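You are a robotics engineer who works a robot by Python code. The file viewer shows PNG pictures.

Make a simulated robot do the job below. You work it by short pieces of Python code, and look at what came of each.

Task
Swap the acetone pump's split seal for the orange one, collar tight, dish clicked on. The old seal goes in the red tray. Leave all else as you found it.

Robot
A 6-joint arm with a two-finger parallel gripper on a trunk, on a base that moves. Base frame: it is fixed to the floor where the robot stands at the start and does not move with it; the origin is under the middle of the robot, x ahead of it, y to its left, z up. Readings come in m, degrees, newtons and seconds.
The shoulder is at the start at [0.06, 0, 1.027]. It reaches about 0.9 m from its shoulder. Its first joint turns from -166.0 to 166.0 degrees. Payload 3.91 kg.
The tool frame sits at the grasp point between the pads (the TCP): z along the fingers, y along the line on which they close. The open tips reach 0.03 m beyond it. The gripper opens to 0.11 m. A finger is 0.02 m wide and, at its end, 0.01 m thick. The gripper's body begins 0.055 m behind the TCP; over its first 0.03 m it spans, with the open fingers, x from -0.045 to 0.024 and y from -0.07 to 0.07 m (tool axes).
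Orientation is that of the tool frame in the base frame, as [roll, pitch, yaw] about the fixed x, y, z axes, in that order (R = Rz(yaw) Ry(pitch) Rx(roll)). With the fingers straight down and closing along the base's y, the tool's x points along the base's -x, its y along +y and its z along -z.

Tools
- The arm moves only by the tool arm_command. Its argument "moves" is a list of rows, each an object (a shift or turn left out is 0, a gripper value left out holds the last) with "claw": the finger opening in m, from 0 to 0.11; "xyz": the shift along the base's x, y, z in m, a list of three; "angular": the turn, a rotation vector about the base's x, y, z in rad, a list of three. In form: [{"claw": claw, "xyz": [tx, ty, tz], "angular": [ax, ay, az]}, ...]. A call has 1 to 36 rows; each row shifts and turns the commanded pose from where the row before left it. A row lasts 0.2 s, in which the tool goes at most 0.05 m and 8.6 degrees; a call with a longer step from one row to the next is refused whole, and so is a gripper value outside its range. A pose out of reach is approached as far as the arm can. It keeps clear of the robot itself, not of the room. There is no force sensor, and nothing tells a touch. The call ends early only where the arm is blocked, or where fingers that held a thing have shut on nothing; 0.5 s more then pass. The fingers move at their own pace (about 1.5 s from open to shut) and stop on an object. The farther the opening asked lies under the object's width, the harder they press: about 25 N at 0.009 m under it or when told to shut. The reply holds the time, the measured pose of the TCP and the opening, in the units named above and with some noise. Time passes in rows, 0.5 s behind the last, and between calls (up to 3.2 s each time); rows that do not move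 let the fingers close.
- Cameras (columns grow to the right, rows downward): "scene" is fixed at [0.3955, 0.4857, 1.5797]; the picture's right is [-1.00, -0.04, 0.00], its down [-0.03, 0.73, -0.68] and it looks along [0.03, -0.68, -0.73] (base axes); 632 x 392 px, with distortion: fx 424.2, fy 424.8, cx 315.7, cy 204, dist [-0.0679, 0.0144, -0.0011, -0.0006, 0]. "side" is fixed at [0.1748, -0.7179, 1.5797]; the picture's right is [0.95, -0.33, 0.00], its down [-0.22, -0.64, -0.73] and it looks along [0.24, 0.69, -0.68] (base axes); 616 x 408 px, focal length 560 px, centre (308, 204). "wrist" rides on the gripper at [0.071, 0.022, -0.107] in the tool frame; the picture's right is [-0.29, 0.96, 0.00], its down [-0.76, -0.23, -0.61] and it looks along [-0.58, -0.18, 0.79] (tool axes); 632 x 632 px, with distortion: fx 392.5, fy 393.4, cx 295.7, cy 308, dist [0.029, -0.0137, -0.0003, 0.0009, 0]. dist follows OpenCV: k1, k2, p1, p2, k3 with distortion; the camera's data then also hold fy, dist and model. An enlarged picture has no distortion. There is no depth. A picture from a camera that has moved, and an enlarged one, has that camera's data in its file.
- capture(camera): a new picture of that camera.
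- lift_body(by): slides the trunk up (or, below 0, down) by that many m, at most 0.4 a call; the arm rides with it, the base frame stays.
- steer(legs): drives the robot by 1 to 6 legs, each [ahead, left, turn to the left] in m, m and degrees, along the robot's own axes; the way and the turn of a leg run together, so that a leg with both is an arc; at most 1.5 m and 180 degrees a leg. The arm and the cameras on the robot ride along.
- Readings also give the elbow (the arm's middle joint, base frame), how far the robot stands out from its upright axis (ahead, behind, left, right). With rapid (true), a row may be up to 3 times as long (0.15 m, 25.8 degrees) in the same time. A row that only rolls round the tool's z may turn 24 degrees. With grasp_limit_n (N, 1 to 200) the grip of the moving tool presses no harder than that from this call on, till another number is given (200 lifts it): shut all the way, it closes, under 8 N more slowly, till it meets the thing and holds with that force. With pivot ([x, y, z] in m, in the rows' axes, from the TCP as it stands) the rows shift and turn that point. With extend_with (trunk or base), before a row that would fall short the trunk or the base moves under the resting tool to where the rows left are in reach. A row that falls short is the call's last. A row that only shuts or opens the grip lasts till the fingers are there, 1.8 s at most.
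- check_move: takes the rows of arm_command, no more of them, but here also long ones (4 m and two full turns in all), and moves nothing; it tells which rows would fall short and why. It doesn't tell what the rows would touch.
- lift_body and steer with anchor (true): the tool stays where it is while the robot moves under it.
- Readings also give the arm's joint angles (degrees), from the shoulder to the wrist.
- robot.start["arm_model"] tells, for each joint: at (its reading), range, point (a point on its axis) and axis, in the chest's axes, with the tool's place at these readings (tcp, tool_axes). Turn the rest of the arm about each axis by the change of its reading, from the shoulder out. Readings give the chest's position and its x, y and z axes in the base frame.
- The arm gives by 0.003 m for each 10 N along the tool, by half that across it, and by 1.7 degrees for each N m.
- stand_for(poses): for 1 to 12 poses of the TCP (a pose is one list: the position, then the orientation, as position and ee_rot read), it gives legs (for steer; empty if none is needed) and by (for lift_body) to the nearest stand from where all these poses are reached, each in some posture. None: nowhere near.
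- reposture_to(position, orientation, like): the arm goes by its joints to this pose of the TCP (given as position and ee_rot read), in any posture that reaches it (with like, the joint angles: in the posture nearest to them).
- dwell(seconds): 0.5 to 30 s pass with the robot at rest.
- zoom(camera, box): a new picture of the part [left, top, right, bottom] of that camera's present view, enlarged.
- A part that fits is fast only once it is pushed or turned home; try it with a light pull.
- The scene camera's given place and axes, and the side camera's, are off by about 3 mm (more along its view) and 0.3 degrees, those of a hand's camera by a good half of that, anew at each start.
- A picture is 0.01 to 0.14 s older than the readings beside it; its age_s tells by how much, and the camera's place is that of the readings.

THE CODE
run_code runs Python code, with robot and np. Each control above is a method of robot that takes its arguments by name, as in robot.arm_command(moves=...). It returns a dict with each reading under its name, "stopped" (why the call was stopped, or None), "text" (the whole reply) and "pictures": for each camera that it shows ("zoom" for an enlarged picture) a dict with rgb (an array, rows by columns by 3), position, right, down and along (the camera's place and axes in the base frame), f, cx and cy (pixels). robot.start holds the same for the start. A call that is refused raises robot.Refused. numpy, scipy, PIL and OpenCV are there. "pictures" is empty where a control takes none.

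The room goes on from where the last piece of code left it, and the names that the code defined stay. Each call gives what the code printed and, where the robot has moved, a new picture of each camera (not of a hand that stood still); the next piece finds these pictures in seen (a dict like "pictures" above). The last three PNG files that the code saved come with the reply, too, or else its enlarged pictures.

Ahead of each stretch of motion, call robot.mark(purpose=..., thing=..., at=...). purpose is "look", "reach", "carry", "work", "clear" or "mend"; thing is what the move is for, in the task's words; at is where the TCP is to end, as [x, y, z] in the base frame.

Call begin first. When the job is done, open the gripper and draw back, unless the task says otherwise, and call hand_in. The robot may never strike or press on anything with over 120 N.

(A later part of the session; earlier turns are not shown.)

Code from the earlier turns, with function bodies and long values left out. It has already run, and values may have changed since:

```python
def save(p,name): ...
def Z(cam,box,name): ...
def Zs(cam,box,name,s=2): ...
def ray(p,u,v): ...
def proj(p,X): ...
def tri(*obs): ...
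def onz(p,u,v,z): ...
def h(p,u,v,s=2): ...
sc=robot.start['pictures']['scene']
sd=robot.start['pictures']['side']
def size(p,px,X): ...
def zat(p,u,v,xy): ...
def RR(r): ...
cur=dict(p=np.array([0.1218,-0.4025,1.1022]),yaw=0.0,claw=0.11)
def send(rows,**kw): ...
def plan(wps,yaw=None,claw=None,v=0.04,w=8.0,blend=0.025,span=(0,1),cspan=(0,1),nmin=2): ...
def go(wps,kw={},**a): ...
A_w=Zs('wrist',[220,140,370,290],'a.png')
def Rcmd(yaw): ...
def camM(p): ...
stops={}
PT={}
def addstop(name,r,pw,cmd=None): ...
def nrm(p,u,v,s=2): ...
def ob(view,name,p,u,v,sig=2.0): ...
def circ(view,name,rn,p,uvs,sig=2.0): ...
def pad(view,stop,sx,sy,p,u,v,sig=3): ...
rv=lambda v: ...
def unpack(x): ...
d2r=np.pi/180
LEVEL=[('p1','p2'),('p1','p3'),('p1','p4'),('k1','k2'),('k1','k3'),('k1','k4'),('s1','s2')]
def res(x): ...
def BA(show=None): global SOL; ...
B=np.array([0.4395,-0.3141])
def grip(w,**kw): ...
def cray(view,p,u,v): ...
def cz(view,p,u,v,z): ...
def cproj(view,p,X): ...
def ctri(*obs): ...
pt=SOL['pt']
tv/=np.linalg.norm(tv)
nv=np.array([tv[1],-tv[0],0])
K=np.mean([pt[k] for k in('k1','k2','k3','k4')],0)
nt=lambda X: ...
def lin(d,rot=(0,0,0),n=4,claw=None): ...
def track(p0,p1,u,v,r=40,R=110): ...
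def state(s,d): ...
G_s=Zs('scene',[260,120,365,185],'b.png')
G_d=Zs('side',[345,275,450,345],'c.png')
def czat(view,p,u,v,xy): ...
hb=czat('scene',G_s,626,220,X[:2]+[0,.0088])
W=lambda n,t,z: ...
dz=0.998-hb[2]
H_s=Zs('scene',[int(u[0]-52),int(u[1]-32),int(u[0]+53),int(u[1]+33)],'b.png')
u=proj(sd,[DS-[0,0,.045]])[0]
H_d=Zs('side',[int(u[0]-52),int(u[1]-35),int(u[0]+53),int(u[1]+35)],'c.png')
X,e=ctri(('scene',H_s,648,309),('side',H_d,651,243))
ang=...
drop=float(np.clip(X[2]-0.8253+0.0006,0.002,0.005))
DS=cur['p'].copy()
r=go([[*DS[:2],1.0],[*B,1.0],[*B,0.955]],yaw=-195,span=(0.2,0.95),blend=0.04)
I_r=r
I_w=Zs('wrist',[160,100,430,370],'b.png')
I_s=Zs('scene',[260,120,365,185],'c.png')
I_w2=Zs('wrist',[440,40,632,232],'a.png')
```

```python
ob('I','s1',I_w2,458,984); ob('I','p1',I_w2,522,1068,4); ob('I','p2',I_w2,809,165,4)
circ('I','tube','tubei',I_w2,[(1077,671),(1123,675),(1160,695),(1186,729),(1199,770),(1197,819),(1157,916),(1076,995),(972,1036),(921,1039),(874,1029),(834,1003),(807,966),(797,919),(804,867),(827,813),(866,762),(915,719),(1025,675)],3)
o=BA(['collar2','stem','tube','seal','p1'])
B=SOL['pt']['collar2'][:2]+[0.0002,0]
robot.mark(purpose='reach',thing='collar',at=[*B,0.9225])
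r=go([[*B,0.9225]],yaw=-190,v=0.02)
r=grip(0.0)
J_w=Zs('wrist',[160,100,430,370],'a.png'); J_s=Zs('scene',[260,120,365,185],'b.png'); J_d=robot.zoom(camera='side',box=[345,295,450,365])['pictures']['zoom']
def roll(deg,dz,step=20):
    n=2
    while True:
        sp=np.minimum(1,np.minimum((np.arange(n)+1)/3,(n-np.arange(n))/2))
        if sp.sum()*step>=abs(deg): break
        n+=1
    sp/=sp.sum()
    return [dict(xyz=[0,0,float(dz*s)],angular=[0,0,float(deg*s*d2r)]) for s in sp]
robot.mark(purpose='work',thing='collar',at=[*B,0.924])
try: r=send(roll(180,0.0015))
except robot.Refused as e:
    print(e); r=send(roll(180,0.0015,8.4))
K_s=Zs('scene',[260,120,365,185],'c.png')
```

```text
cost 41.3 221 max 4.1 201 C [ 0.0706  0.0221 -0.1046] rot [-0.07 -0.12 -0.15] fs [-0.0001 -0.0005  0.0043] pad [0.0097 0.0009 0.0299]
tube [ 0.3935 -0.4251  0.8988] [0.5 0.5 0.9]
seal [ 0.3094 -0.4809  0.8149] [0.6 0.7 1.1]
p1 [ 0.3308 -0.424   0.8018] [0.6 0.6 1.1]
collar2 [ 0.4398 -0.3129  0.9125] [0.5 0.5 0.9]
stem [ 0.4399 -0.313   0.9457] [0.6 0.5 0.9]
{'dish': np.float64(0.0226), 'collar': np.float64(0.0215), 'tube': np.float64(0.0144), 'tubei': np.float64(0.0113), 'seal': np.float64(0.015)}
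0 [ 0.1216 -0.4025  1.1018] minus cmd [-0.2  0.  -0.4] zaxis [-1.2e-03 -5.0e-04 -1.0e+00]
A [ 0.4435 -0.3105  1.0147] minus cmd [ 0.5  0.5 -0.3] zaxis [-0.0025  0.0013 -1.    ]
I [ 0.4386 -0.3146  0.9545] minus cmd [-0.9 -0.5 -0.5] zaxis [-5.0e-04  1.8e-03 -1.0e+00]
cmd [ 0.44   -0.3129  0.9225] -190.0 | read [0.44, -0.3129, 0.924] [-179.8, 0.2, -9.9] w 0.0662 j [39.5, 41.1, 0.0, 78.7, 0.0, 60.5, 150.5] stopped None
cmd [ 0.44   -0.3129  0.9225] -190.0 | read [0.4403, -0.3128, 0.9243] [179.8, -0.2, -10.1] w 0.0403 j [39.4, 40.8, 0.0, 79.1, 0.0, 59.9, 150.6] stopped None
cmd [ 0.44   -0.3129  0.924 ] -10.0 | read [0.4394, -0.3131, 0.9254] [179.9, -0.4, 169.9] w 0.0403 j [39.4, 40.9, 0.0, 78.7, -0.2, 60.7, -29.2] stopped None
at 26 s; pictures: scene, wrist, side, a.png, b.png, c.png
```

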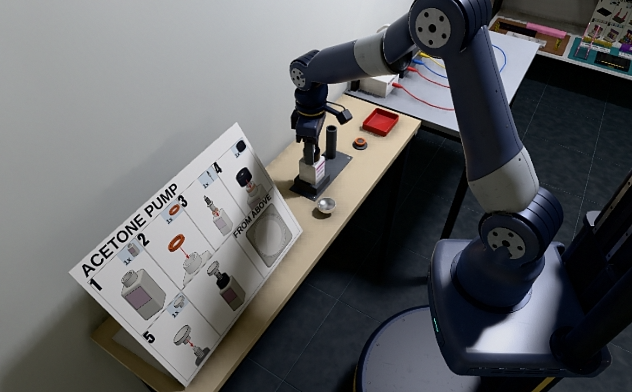

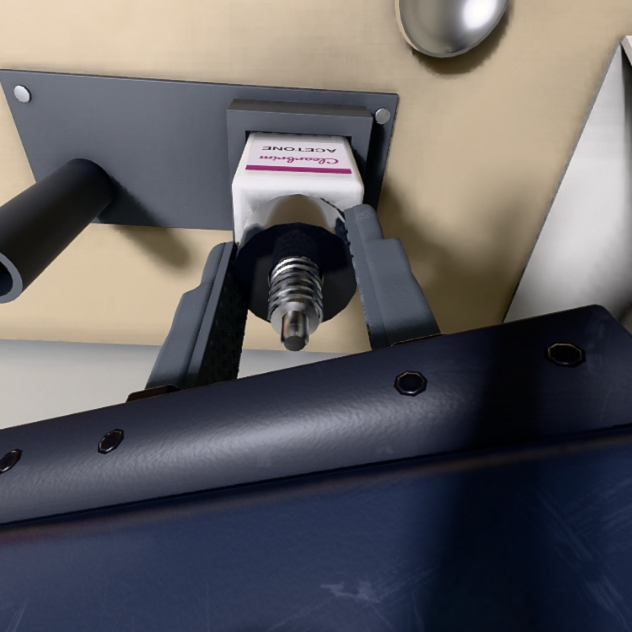

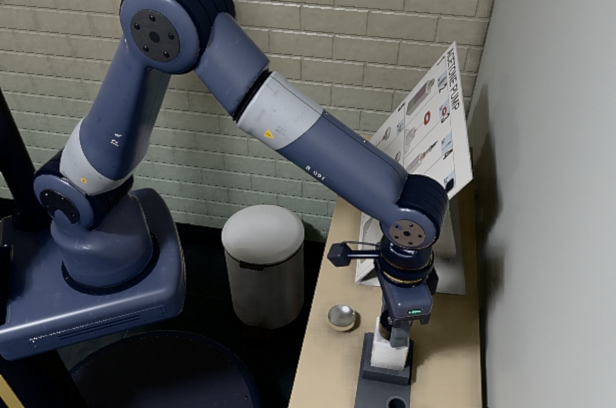

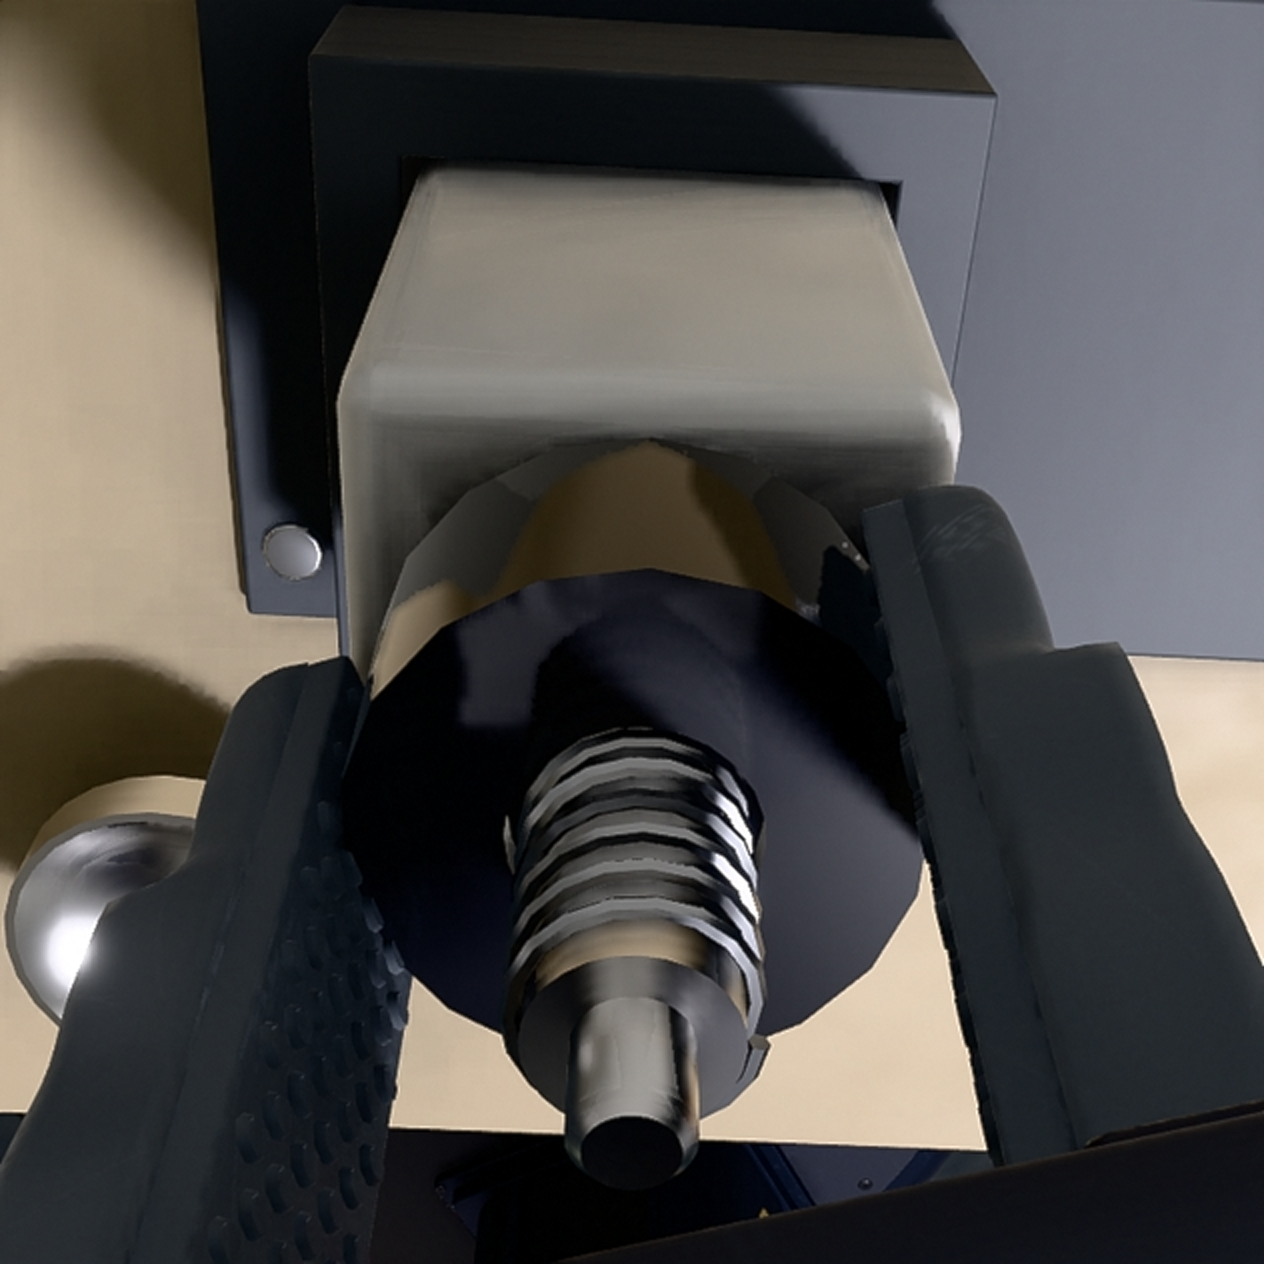

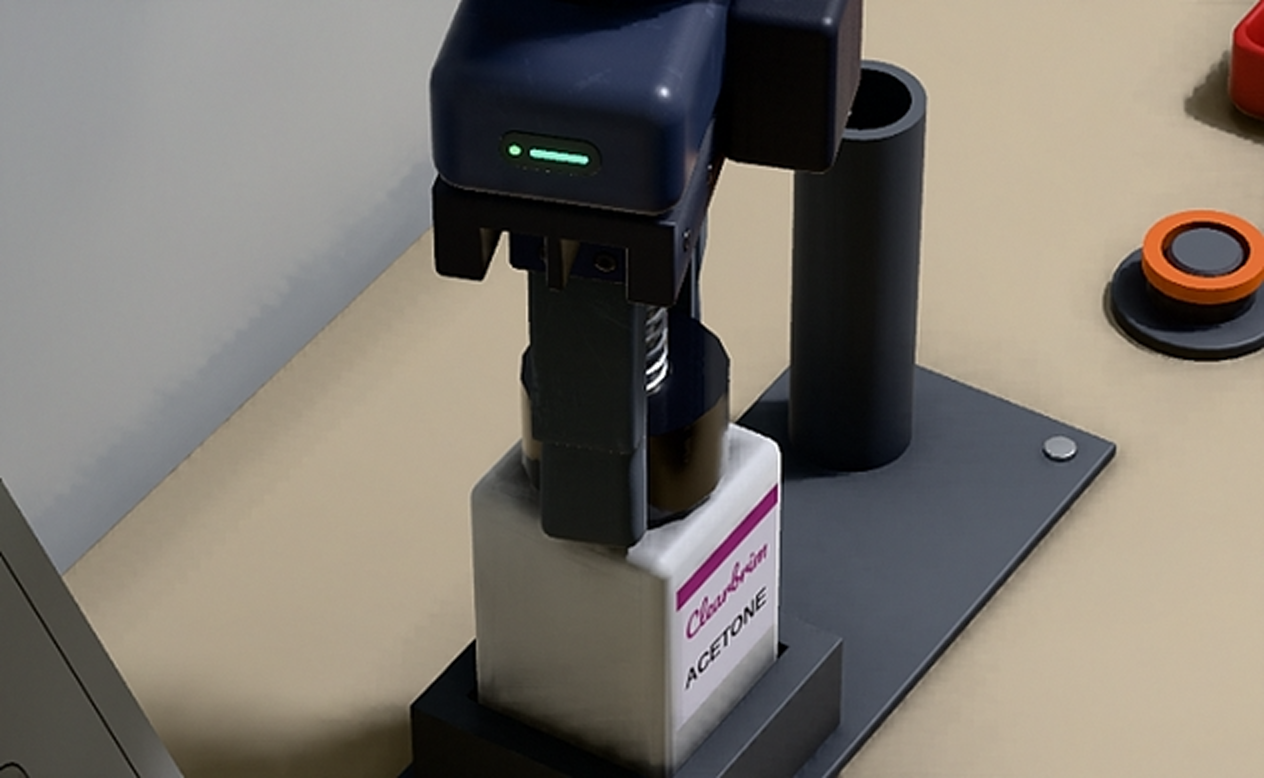

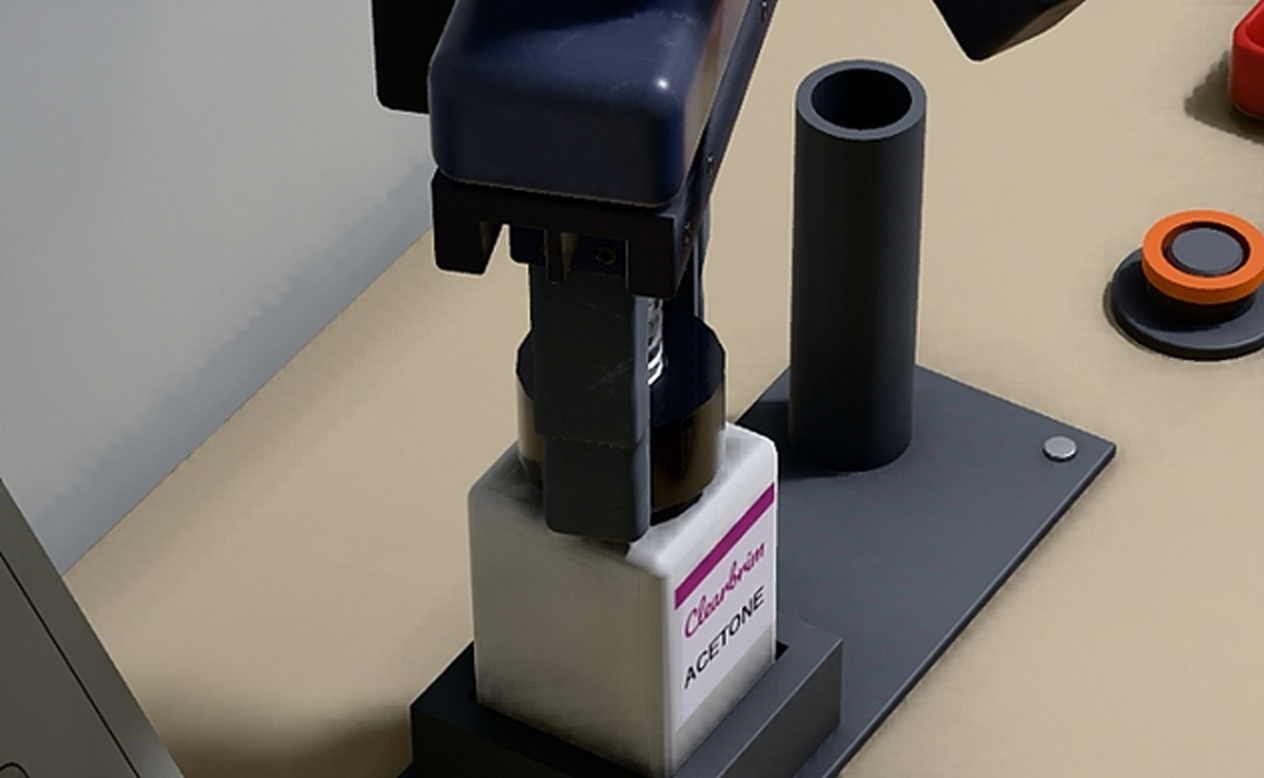

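```python
K_r=r; K_w=Zs('wrist',[160,100,430,370],'a.png'); K_cmd=cur['p'].copy()
K_w2=robot.zoom(camera='wrist',box=[0,50,200,250])['pictures']['zoom']
robot.mark(purpose='work',thing='collar',at=[*B,0.930])
r=send(roll(130,0.0011)+lin([0,0,0.005],n=2))
L_w=Zs('wrist',[160,100,430,370],'b.png'); L_s=Zs('scene',[260,120,365,185],'c.png'); L_r=r; L_cmd=cur['p'].copy()
for s in (G_s,J_s,K_s,L_s): print(track(G_s,s,725,640))
```

```text
cmd [ 0.44   -0.3129  0.9301] 120.0 | read [0.4394, -0.3127, 0.9287] [-179.9, -0.4, -60.1] w 0.0403 j [39.5, 39.9, 0.0, 79.1, 0.0, 60.6, -159.5] stopped None
(725, 640)
(725, 635)
(723, 634)
(728, 623)
at 29 s; pictures: scene, wrist, side, a.png, b.png, c.png
```

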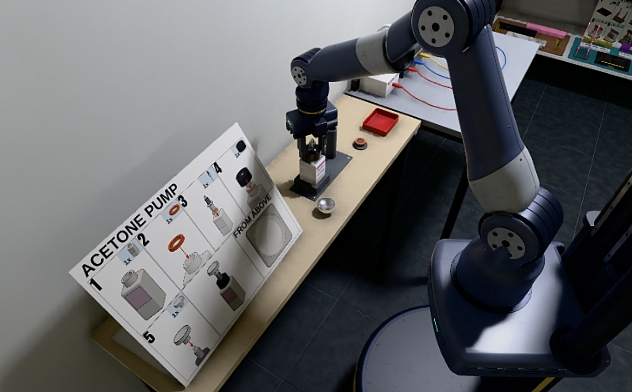

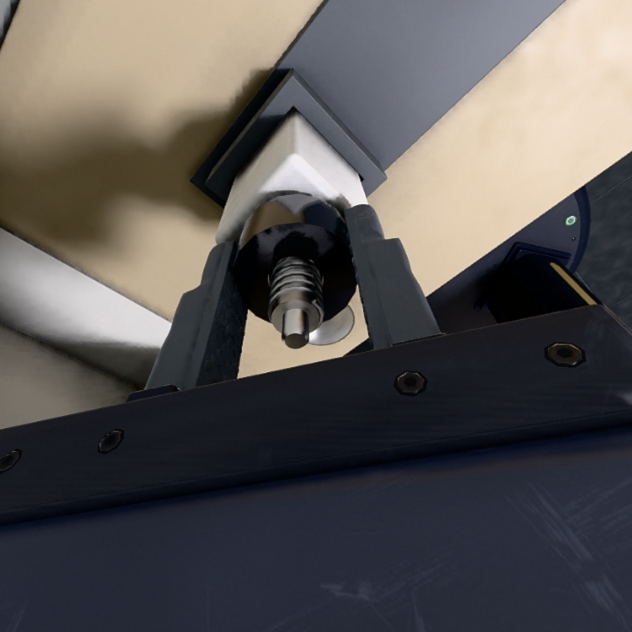

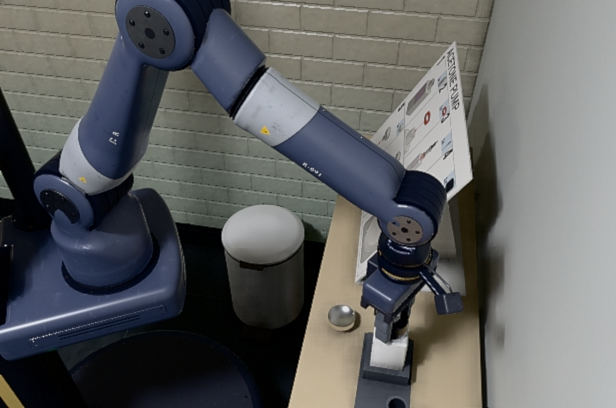

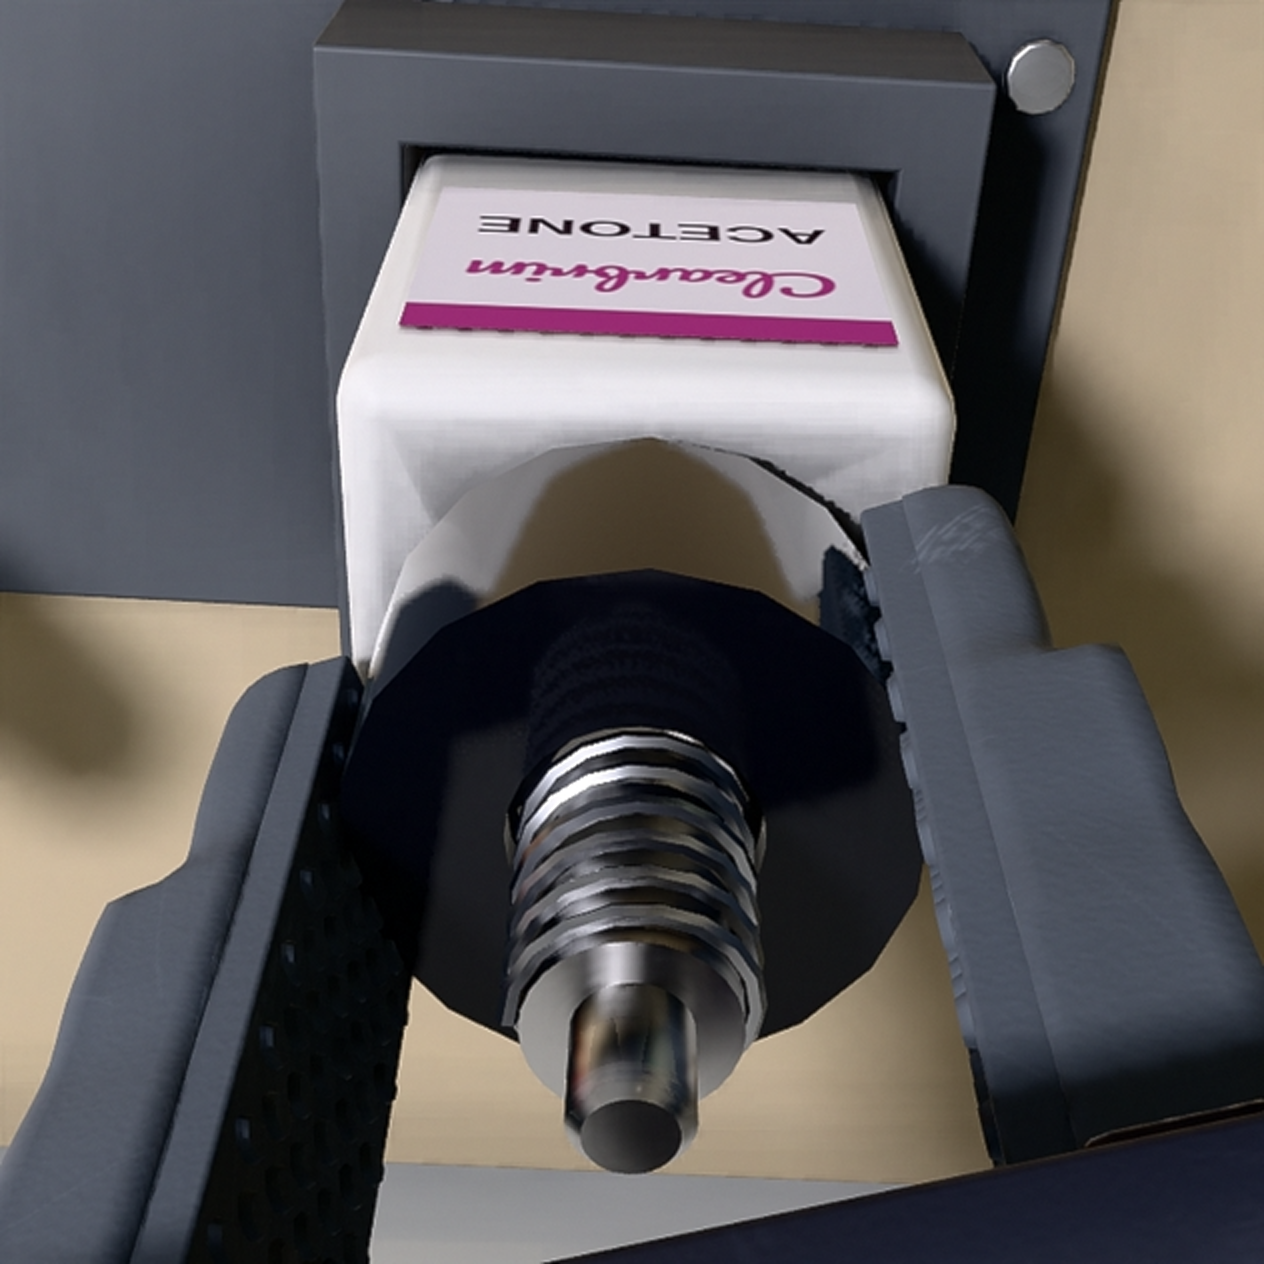

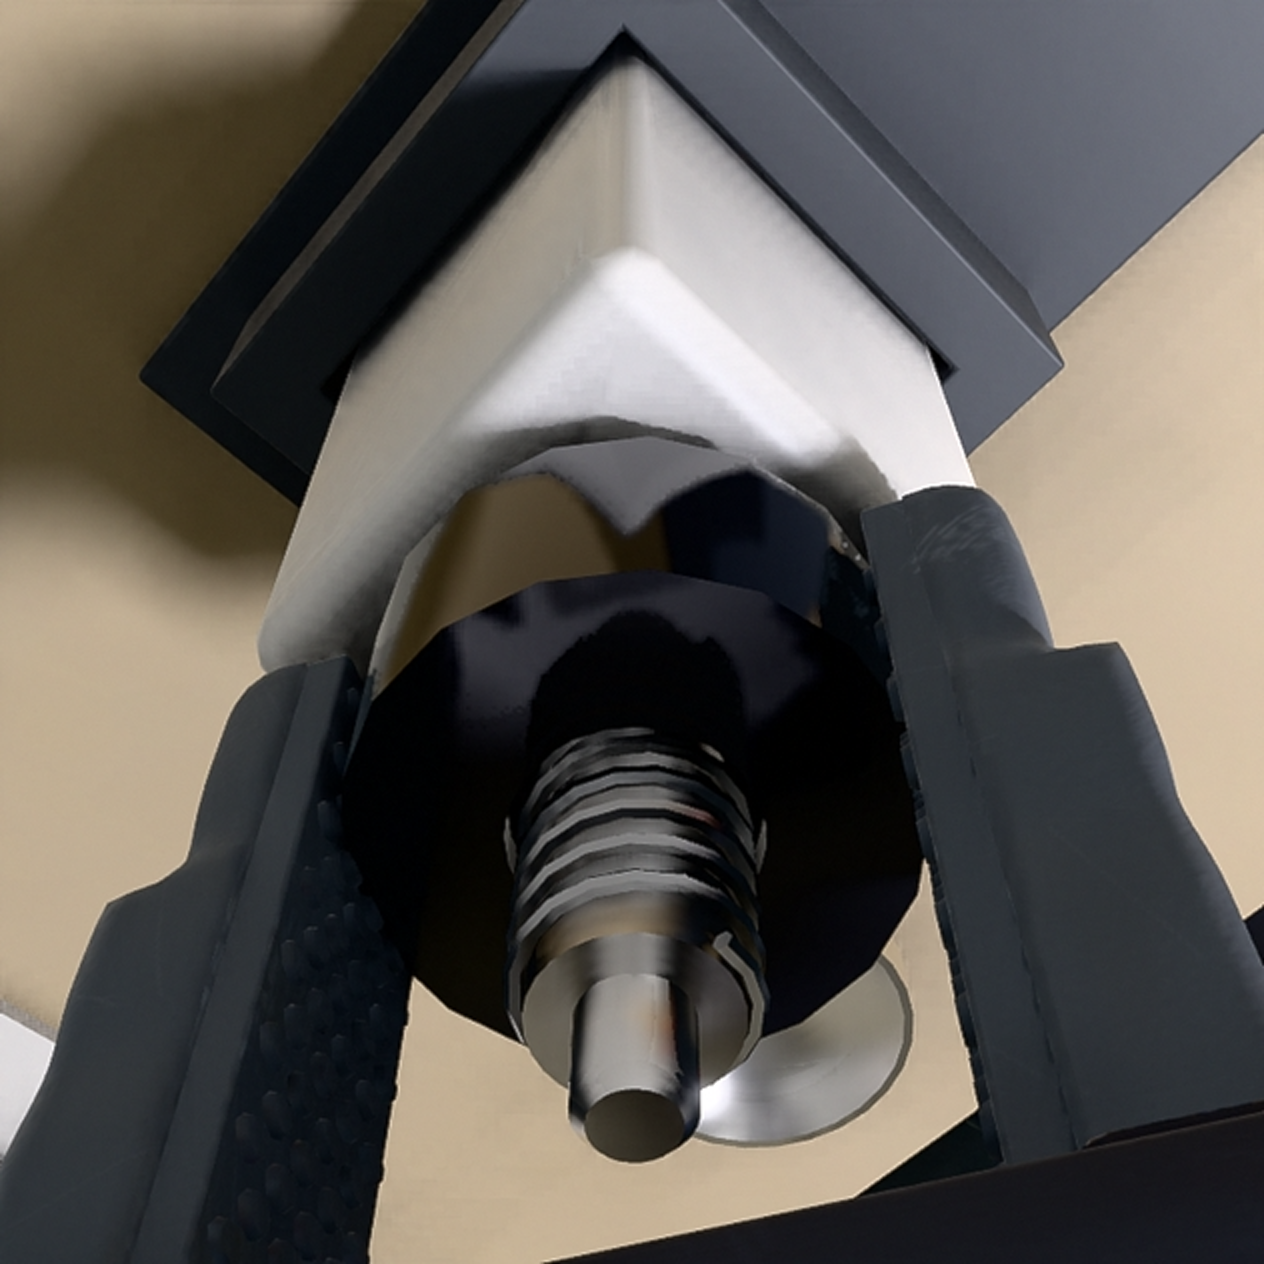

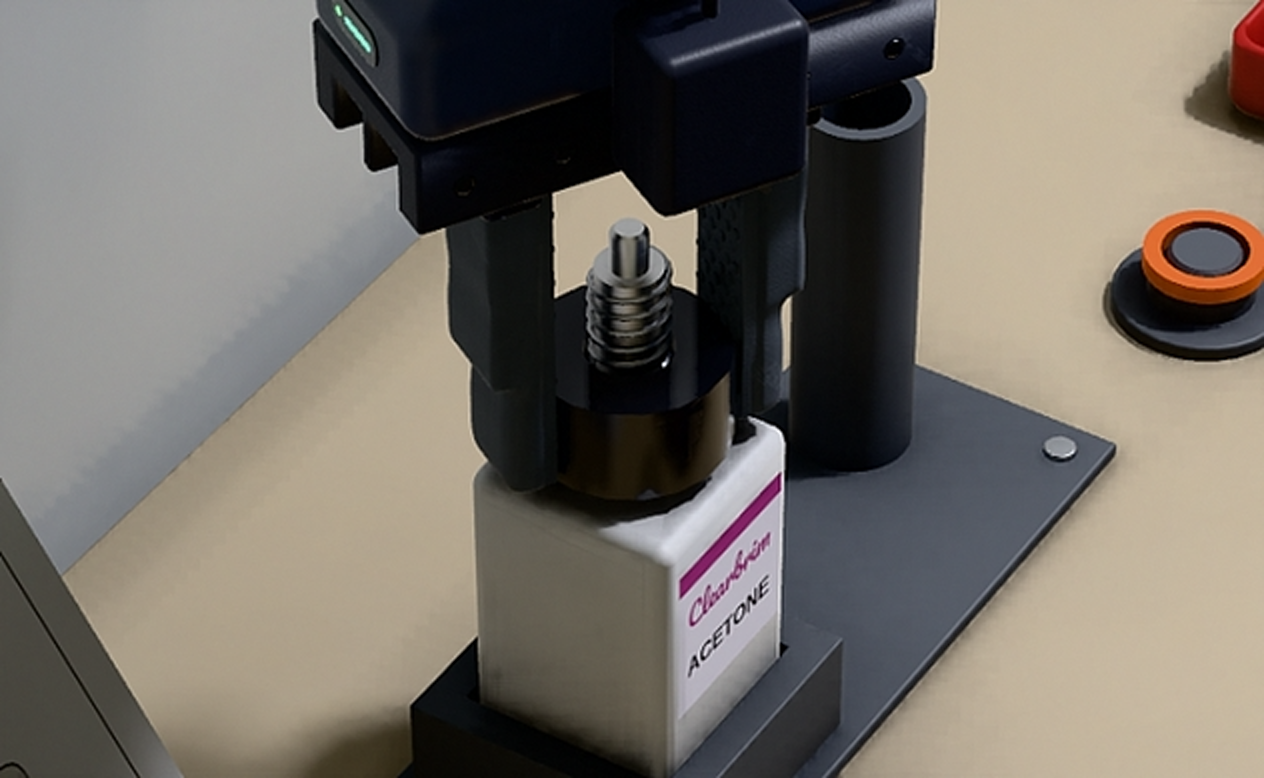

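```python
robot.mark(purpose='work',thing='collar',at=[*B,0.928])
r=send(lin([0,0,-0.0055],n=2)+[dict(claw=0.056)])
r=send(roll(-240,0,23))
r=grip(0.0)
M_w=Zs('wrist',[160,100,430,370],'a.png'); M_s=robot.zoom(camera='scene',box=[260,120,365,185])['pictures']['zoom']
r=send(roll(90,0.0008)+lin([0,0,0.003],n=1))
N_w=Zs('wrist',[160,100,430,370],'b.png'); N_s=Zs('scene',[260,120,365,185],'c.png')
for s in (G_s,M_s,N_s): print(track(G_s,s,725,640))
```

```text
cmd [ 0.44   -0.3129  0.9246] 120.0 | read [0.441, -0.3129, 0.9261] [180.0, -0.3, -60.1] w 0.0556 j [39.4, 40.3, 0.0, 79.2, -0.1, 60.2, -159.3] stopped None
cmd [ 0.44   -0.3129  0.9246] -120.0 | read [0.4395, -0.3123, 0.925] [179.9, -0.1, 59.8] w 0.0556 j [39.5, 40.5, 0.0, 79.2, 0.2, 60.1, 80.6] stopped None
cmd [ 0.44   -0.3129  0.9246] -120.0 | read [0.4398, -0.3126, 0.9251] [-180.0, -0.1, 59.7] w 0.0422 j [39.5, 40.6, 0.0, 79.0, 0.1, 60.4, 80.6] stopped None
cmd [ 0.44   -0.3129  0.9284] -30.0 | read [0.4406, -0.3126, 0.929] [180.0, 0.0, 150.1] w 0.0422 j [39.4, 40.3, 0.0, 78.8, 0.0, 61.0, -9.5] stopped None
(725, 640)
(727, 636)
(722, 631)
at 35 s; pictures: scene, wrist, side, a.png, b.png, c.png
```

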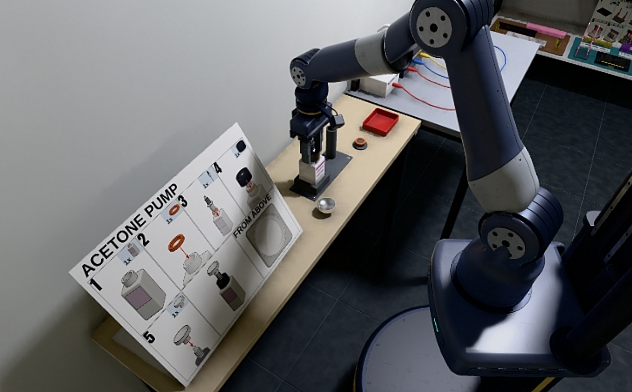

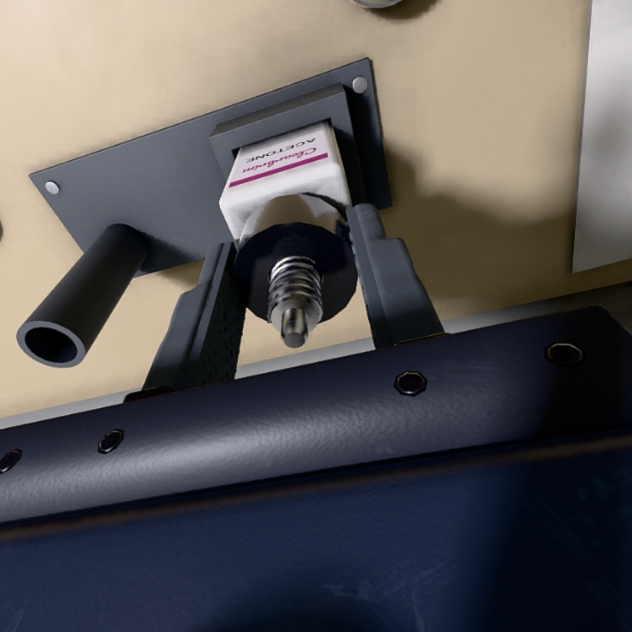

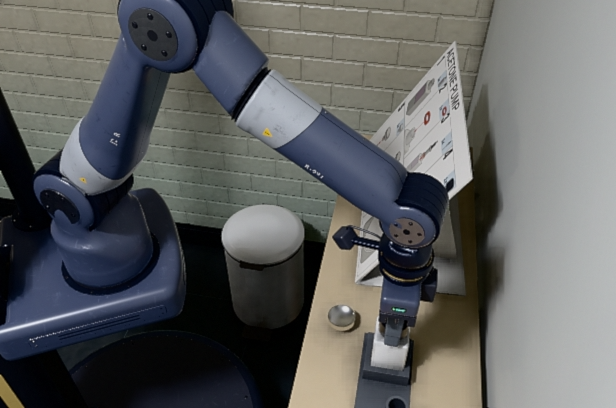

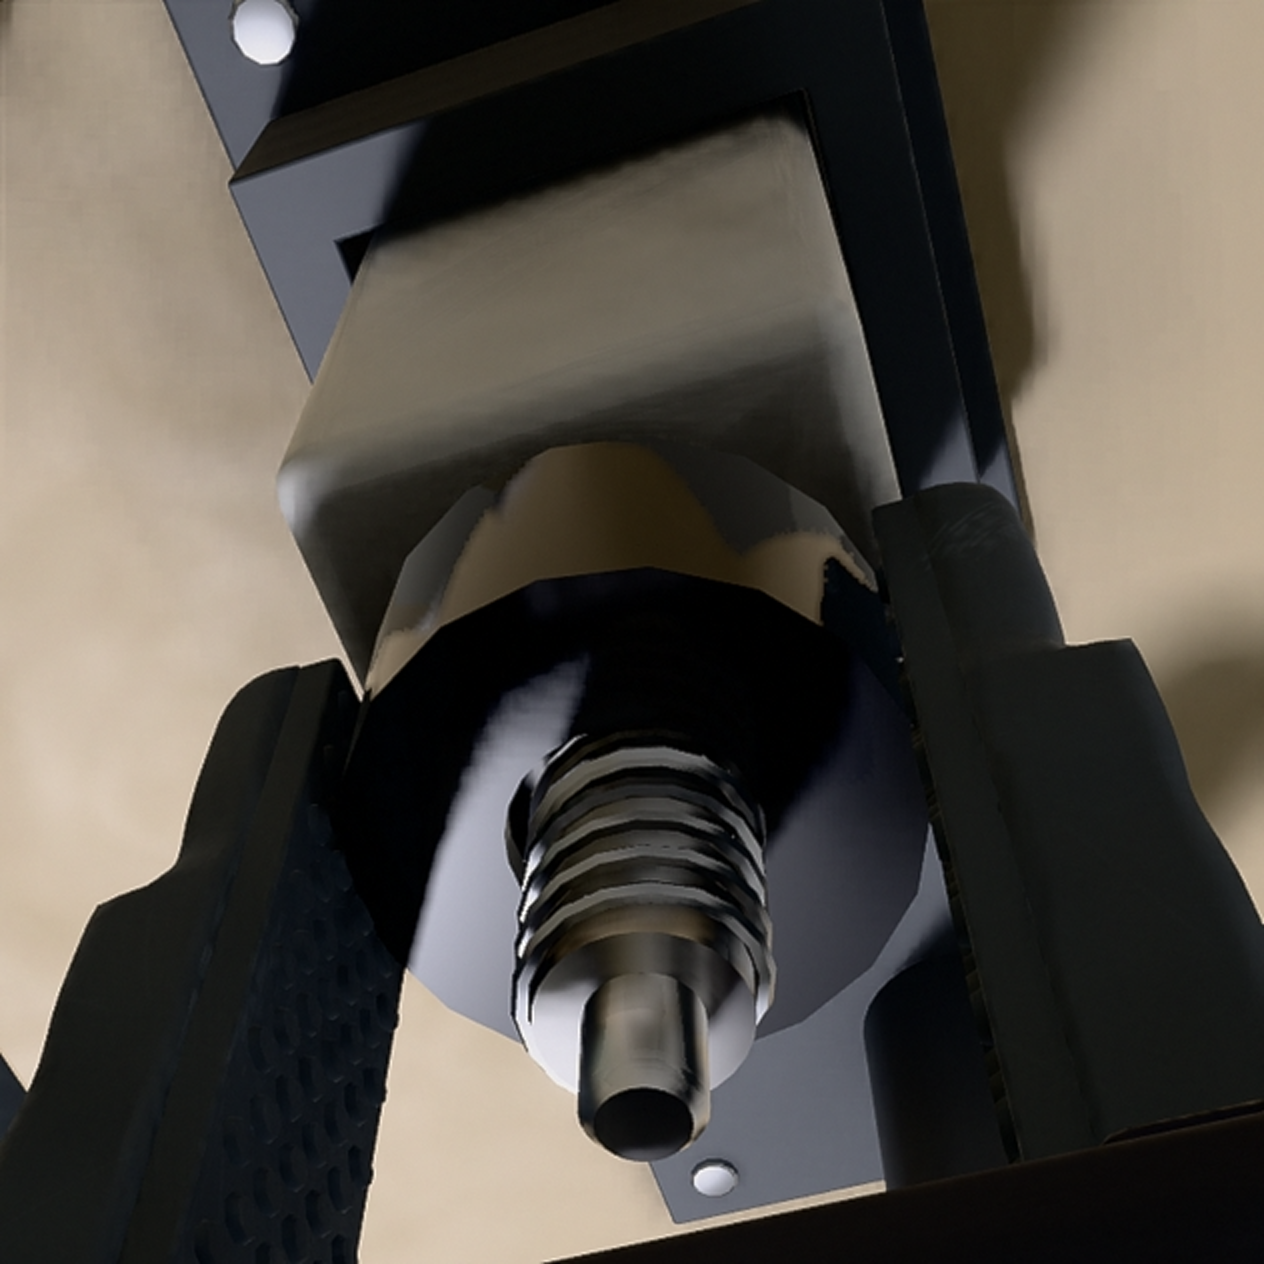

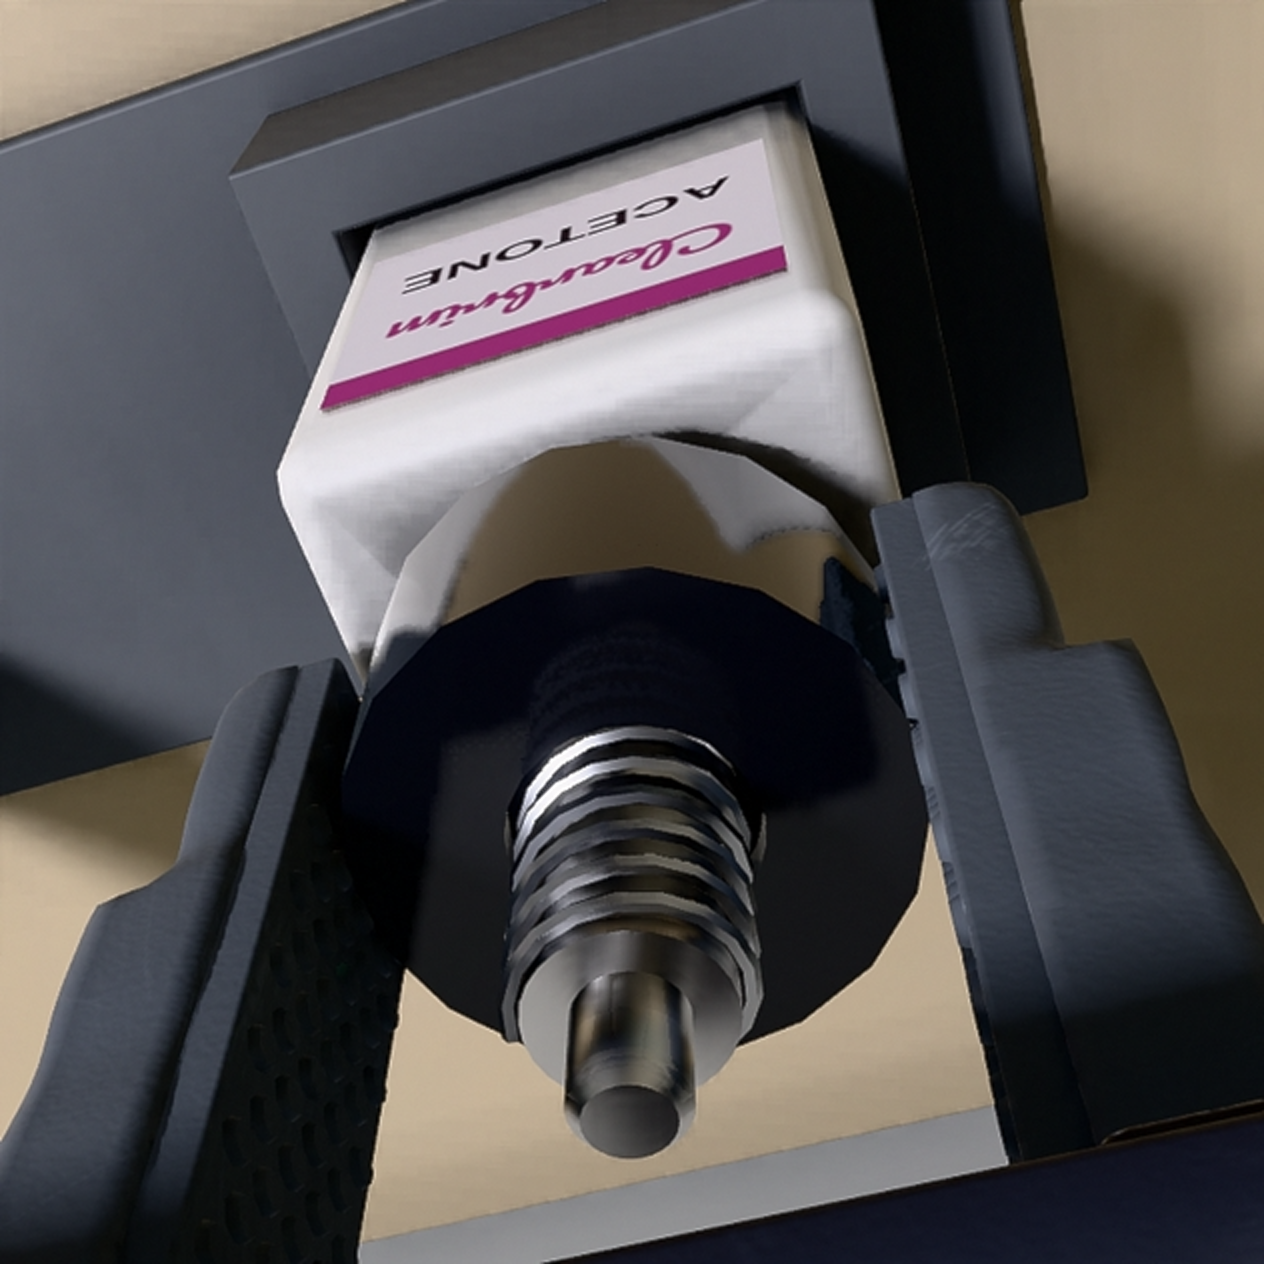

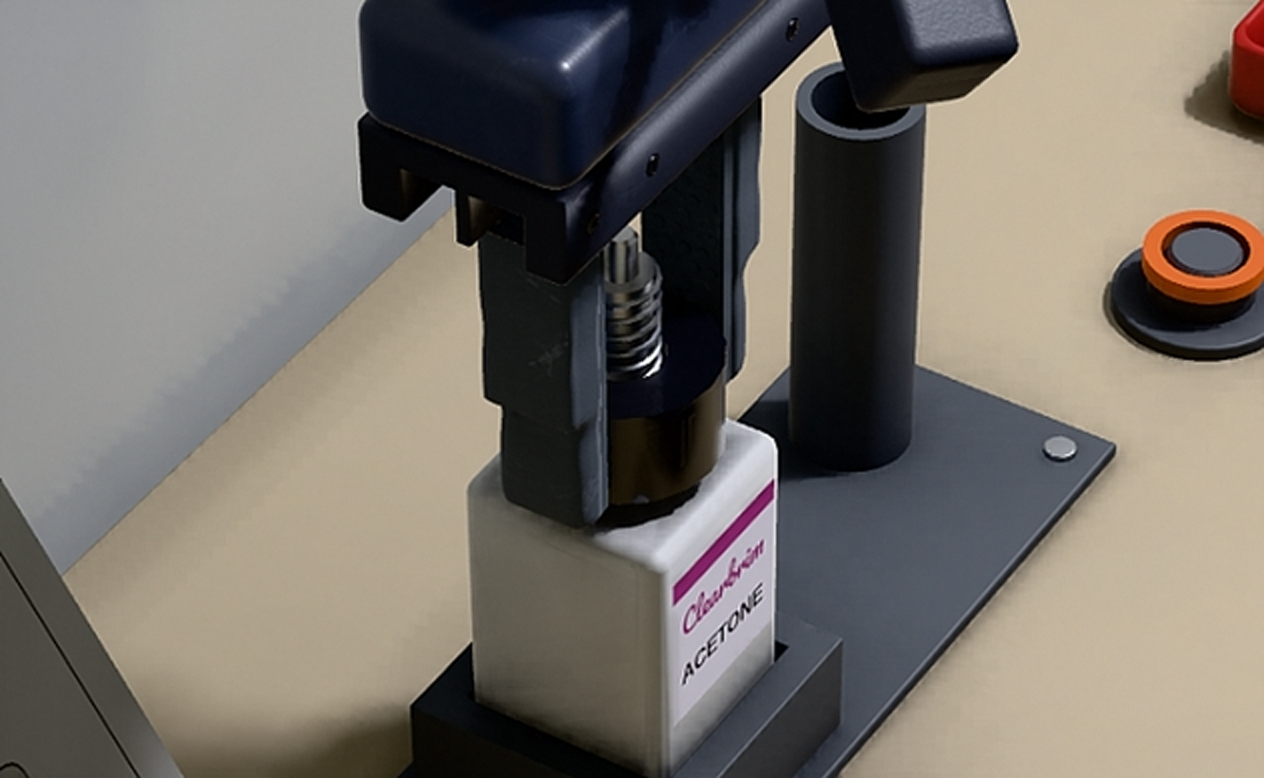

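```python
N_r=r; N_cmd=cur['p'].copy(); N_w2=robot.zoom(camera='wrist',box=[0,160,220,380])['pictures']['zoom']
r=send(roll(90,0.0005))
O_w=Zs('wrist',[160,100,430,370],'b.png'); O_s=Zs('scene',[260,120,365,185],'c.png')
print(track(G_s,O_s,725,640))
```

```text
cmd [ 0.44   -0.3129  0.9289] 60.0 | read [0.4401, -0.3127, 0.9293] [-179.7, -0.5, -120.1] w 0.0422 j [39.3, 40.1, 0.0, 79.0, -0.4, 60.6, -99.0] stopped None
(726, 629)
at 37 s; pictures: scene, wrist, side, b.png, c.png
```

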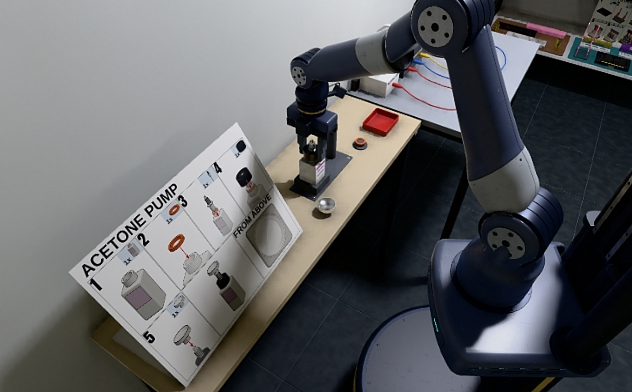

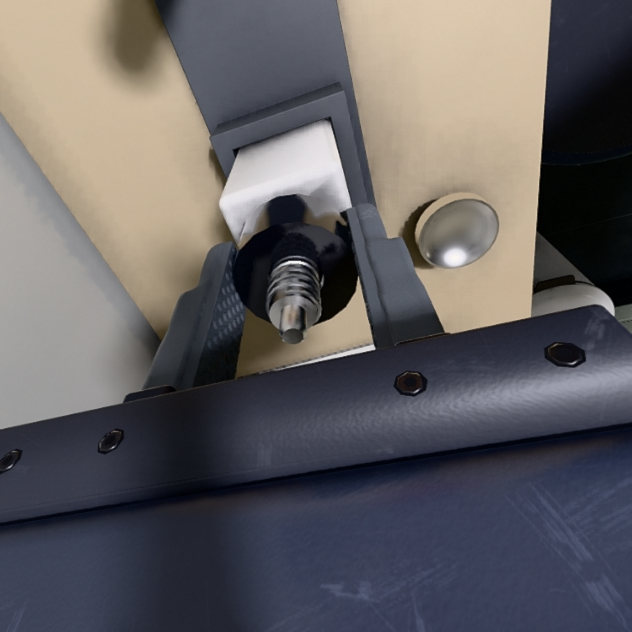

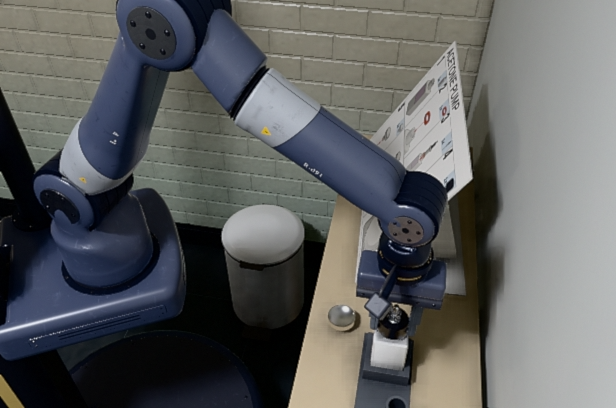

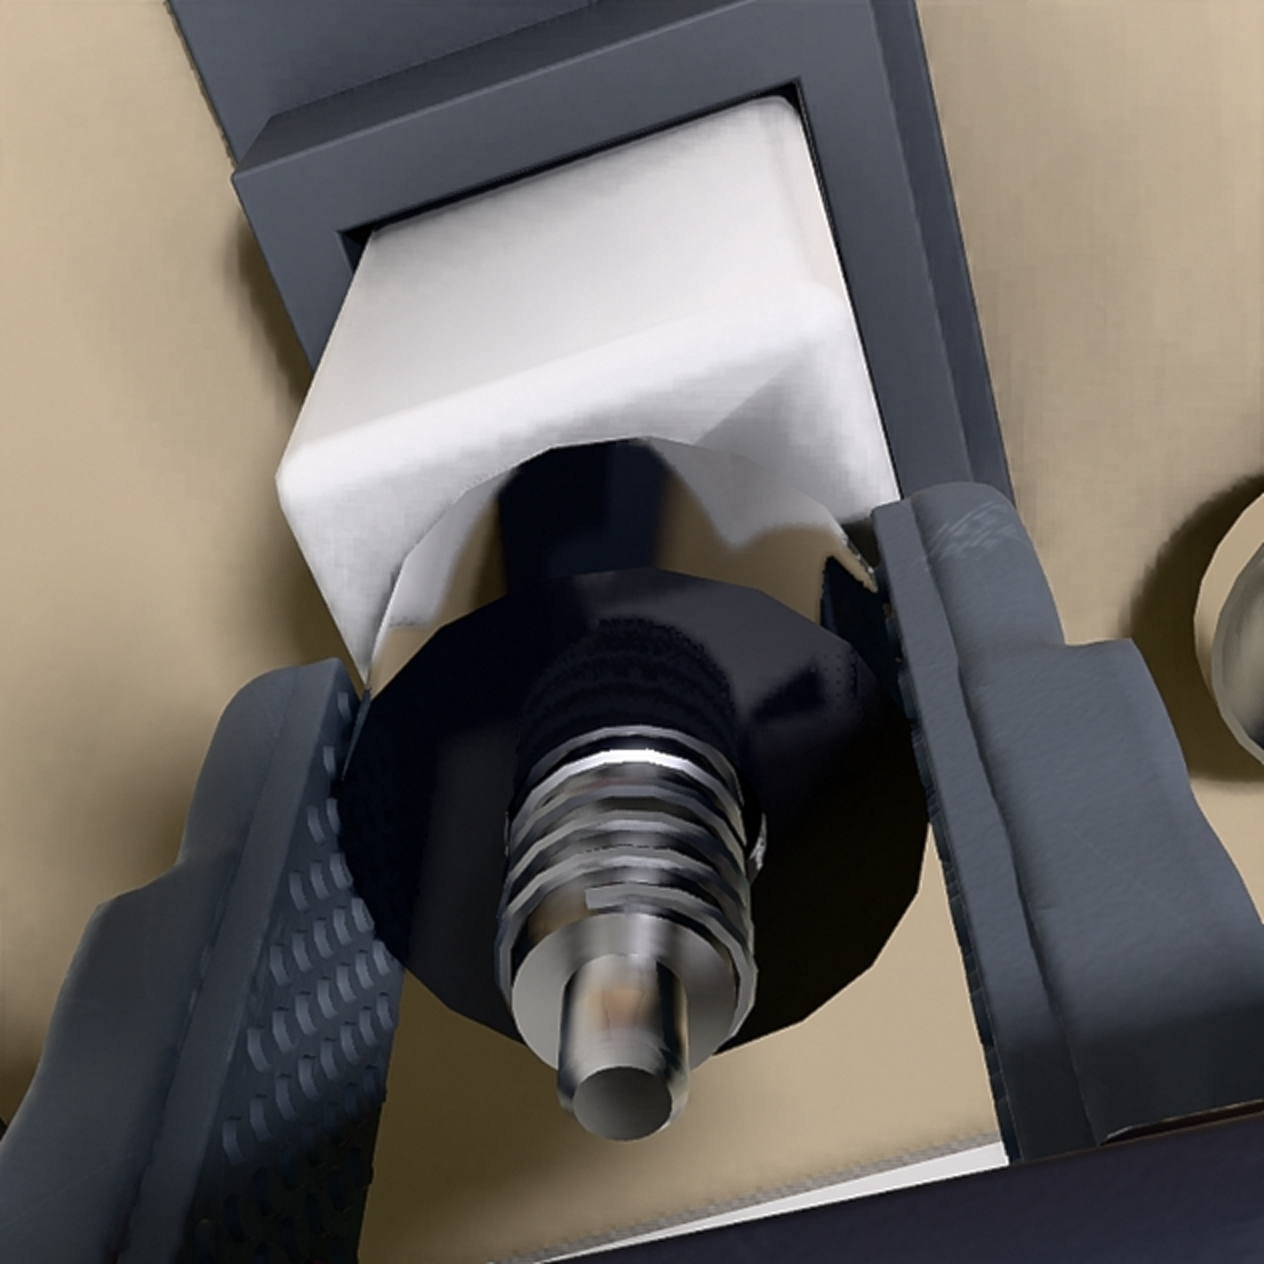

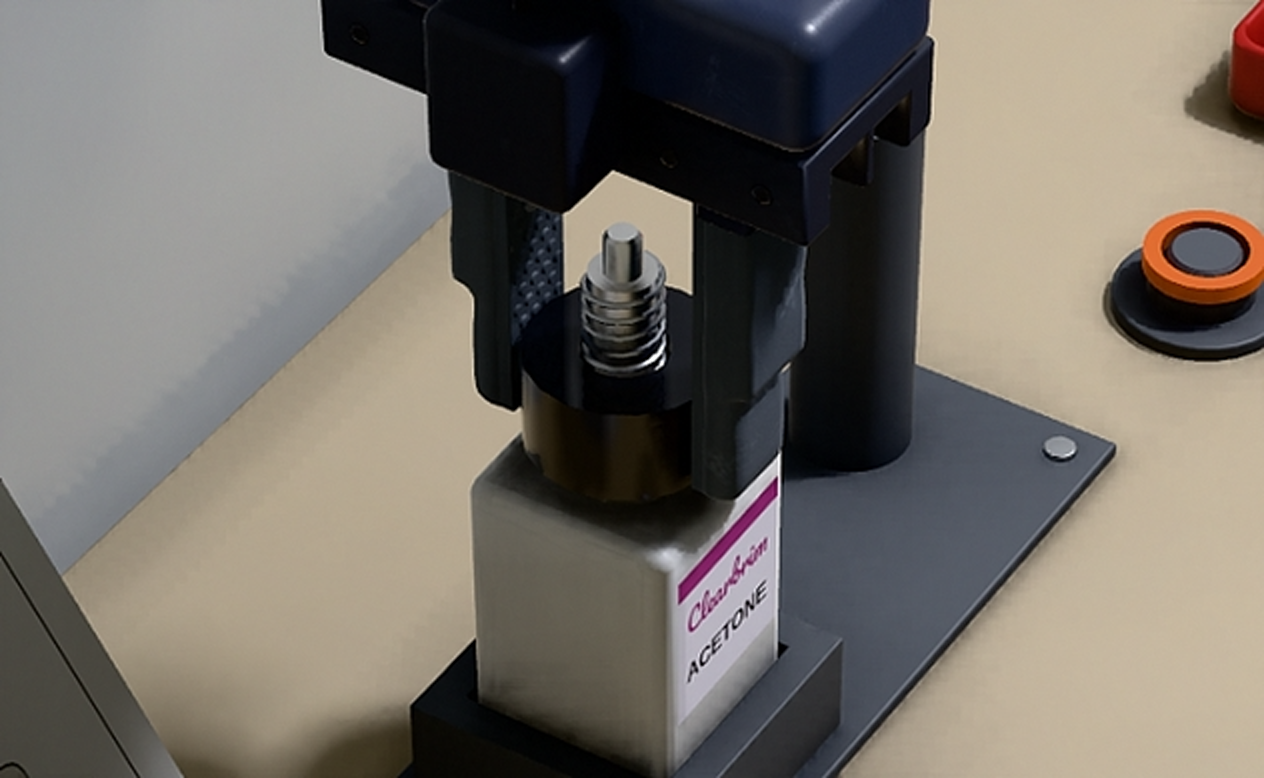

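```python
r=send(roll(66,0.0))
P_w=Zs('wrist',[160,100,430,370],'b.png'); P_s=Zs('scene',[260,120,365,185],'c.png')
print(track(G_s,P_s,725,640))
```

```text
cmd [ 0.44   -0.3129  0.9289] 126.0 | read [0.4409, -0.3123, 0.9302] [179.8, -0.3, -54.1] w 0.0422 j [39.3, 40.0, 0.0, 79.0, -0.4, 60.7, -165.0] stopped None
(726, 629)
at 38 s; pictures: scene, wrist, side, b.png, c.png
```

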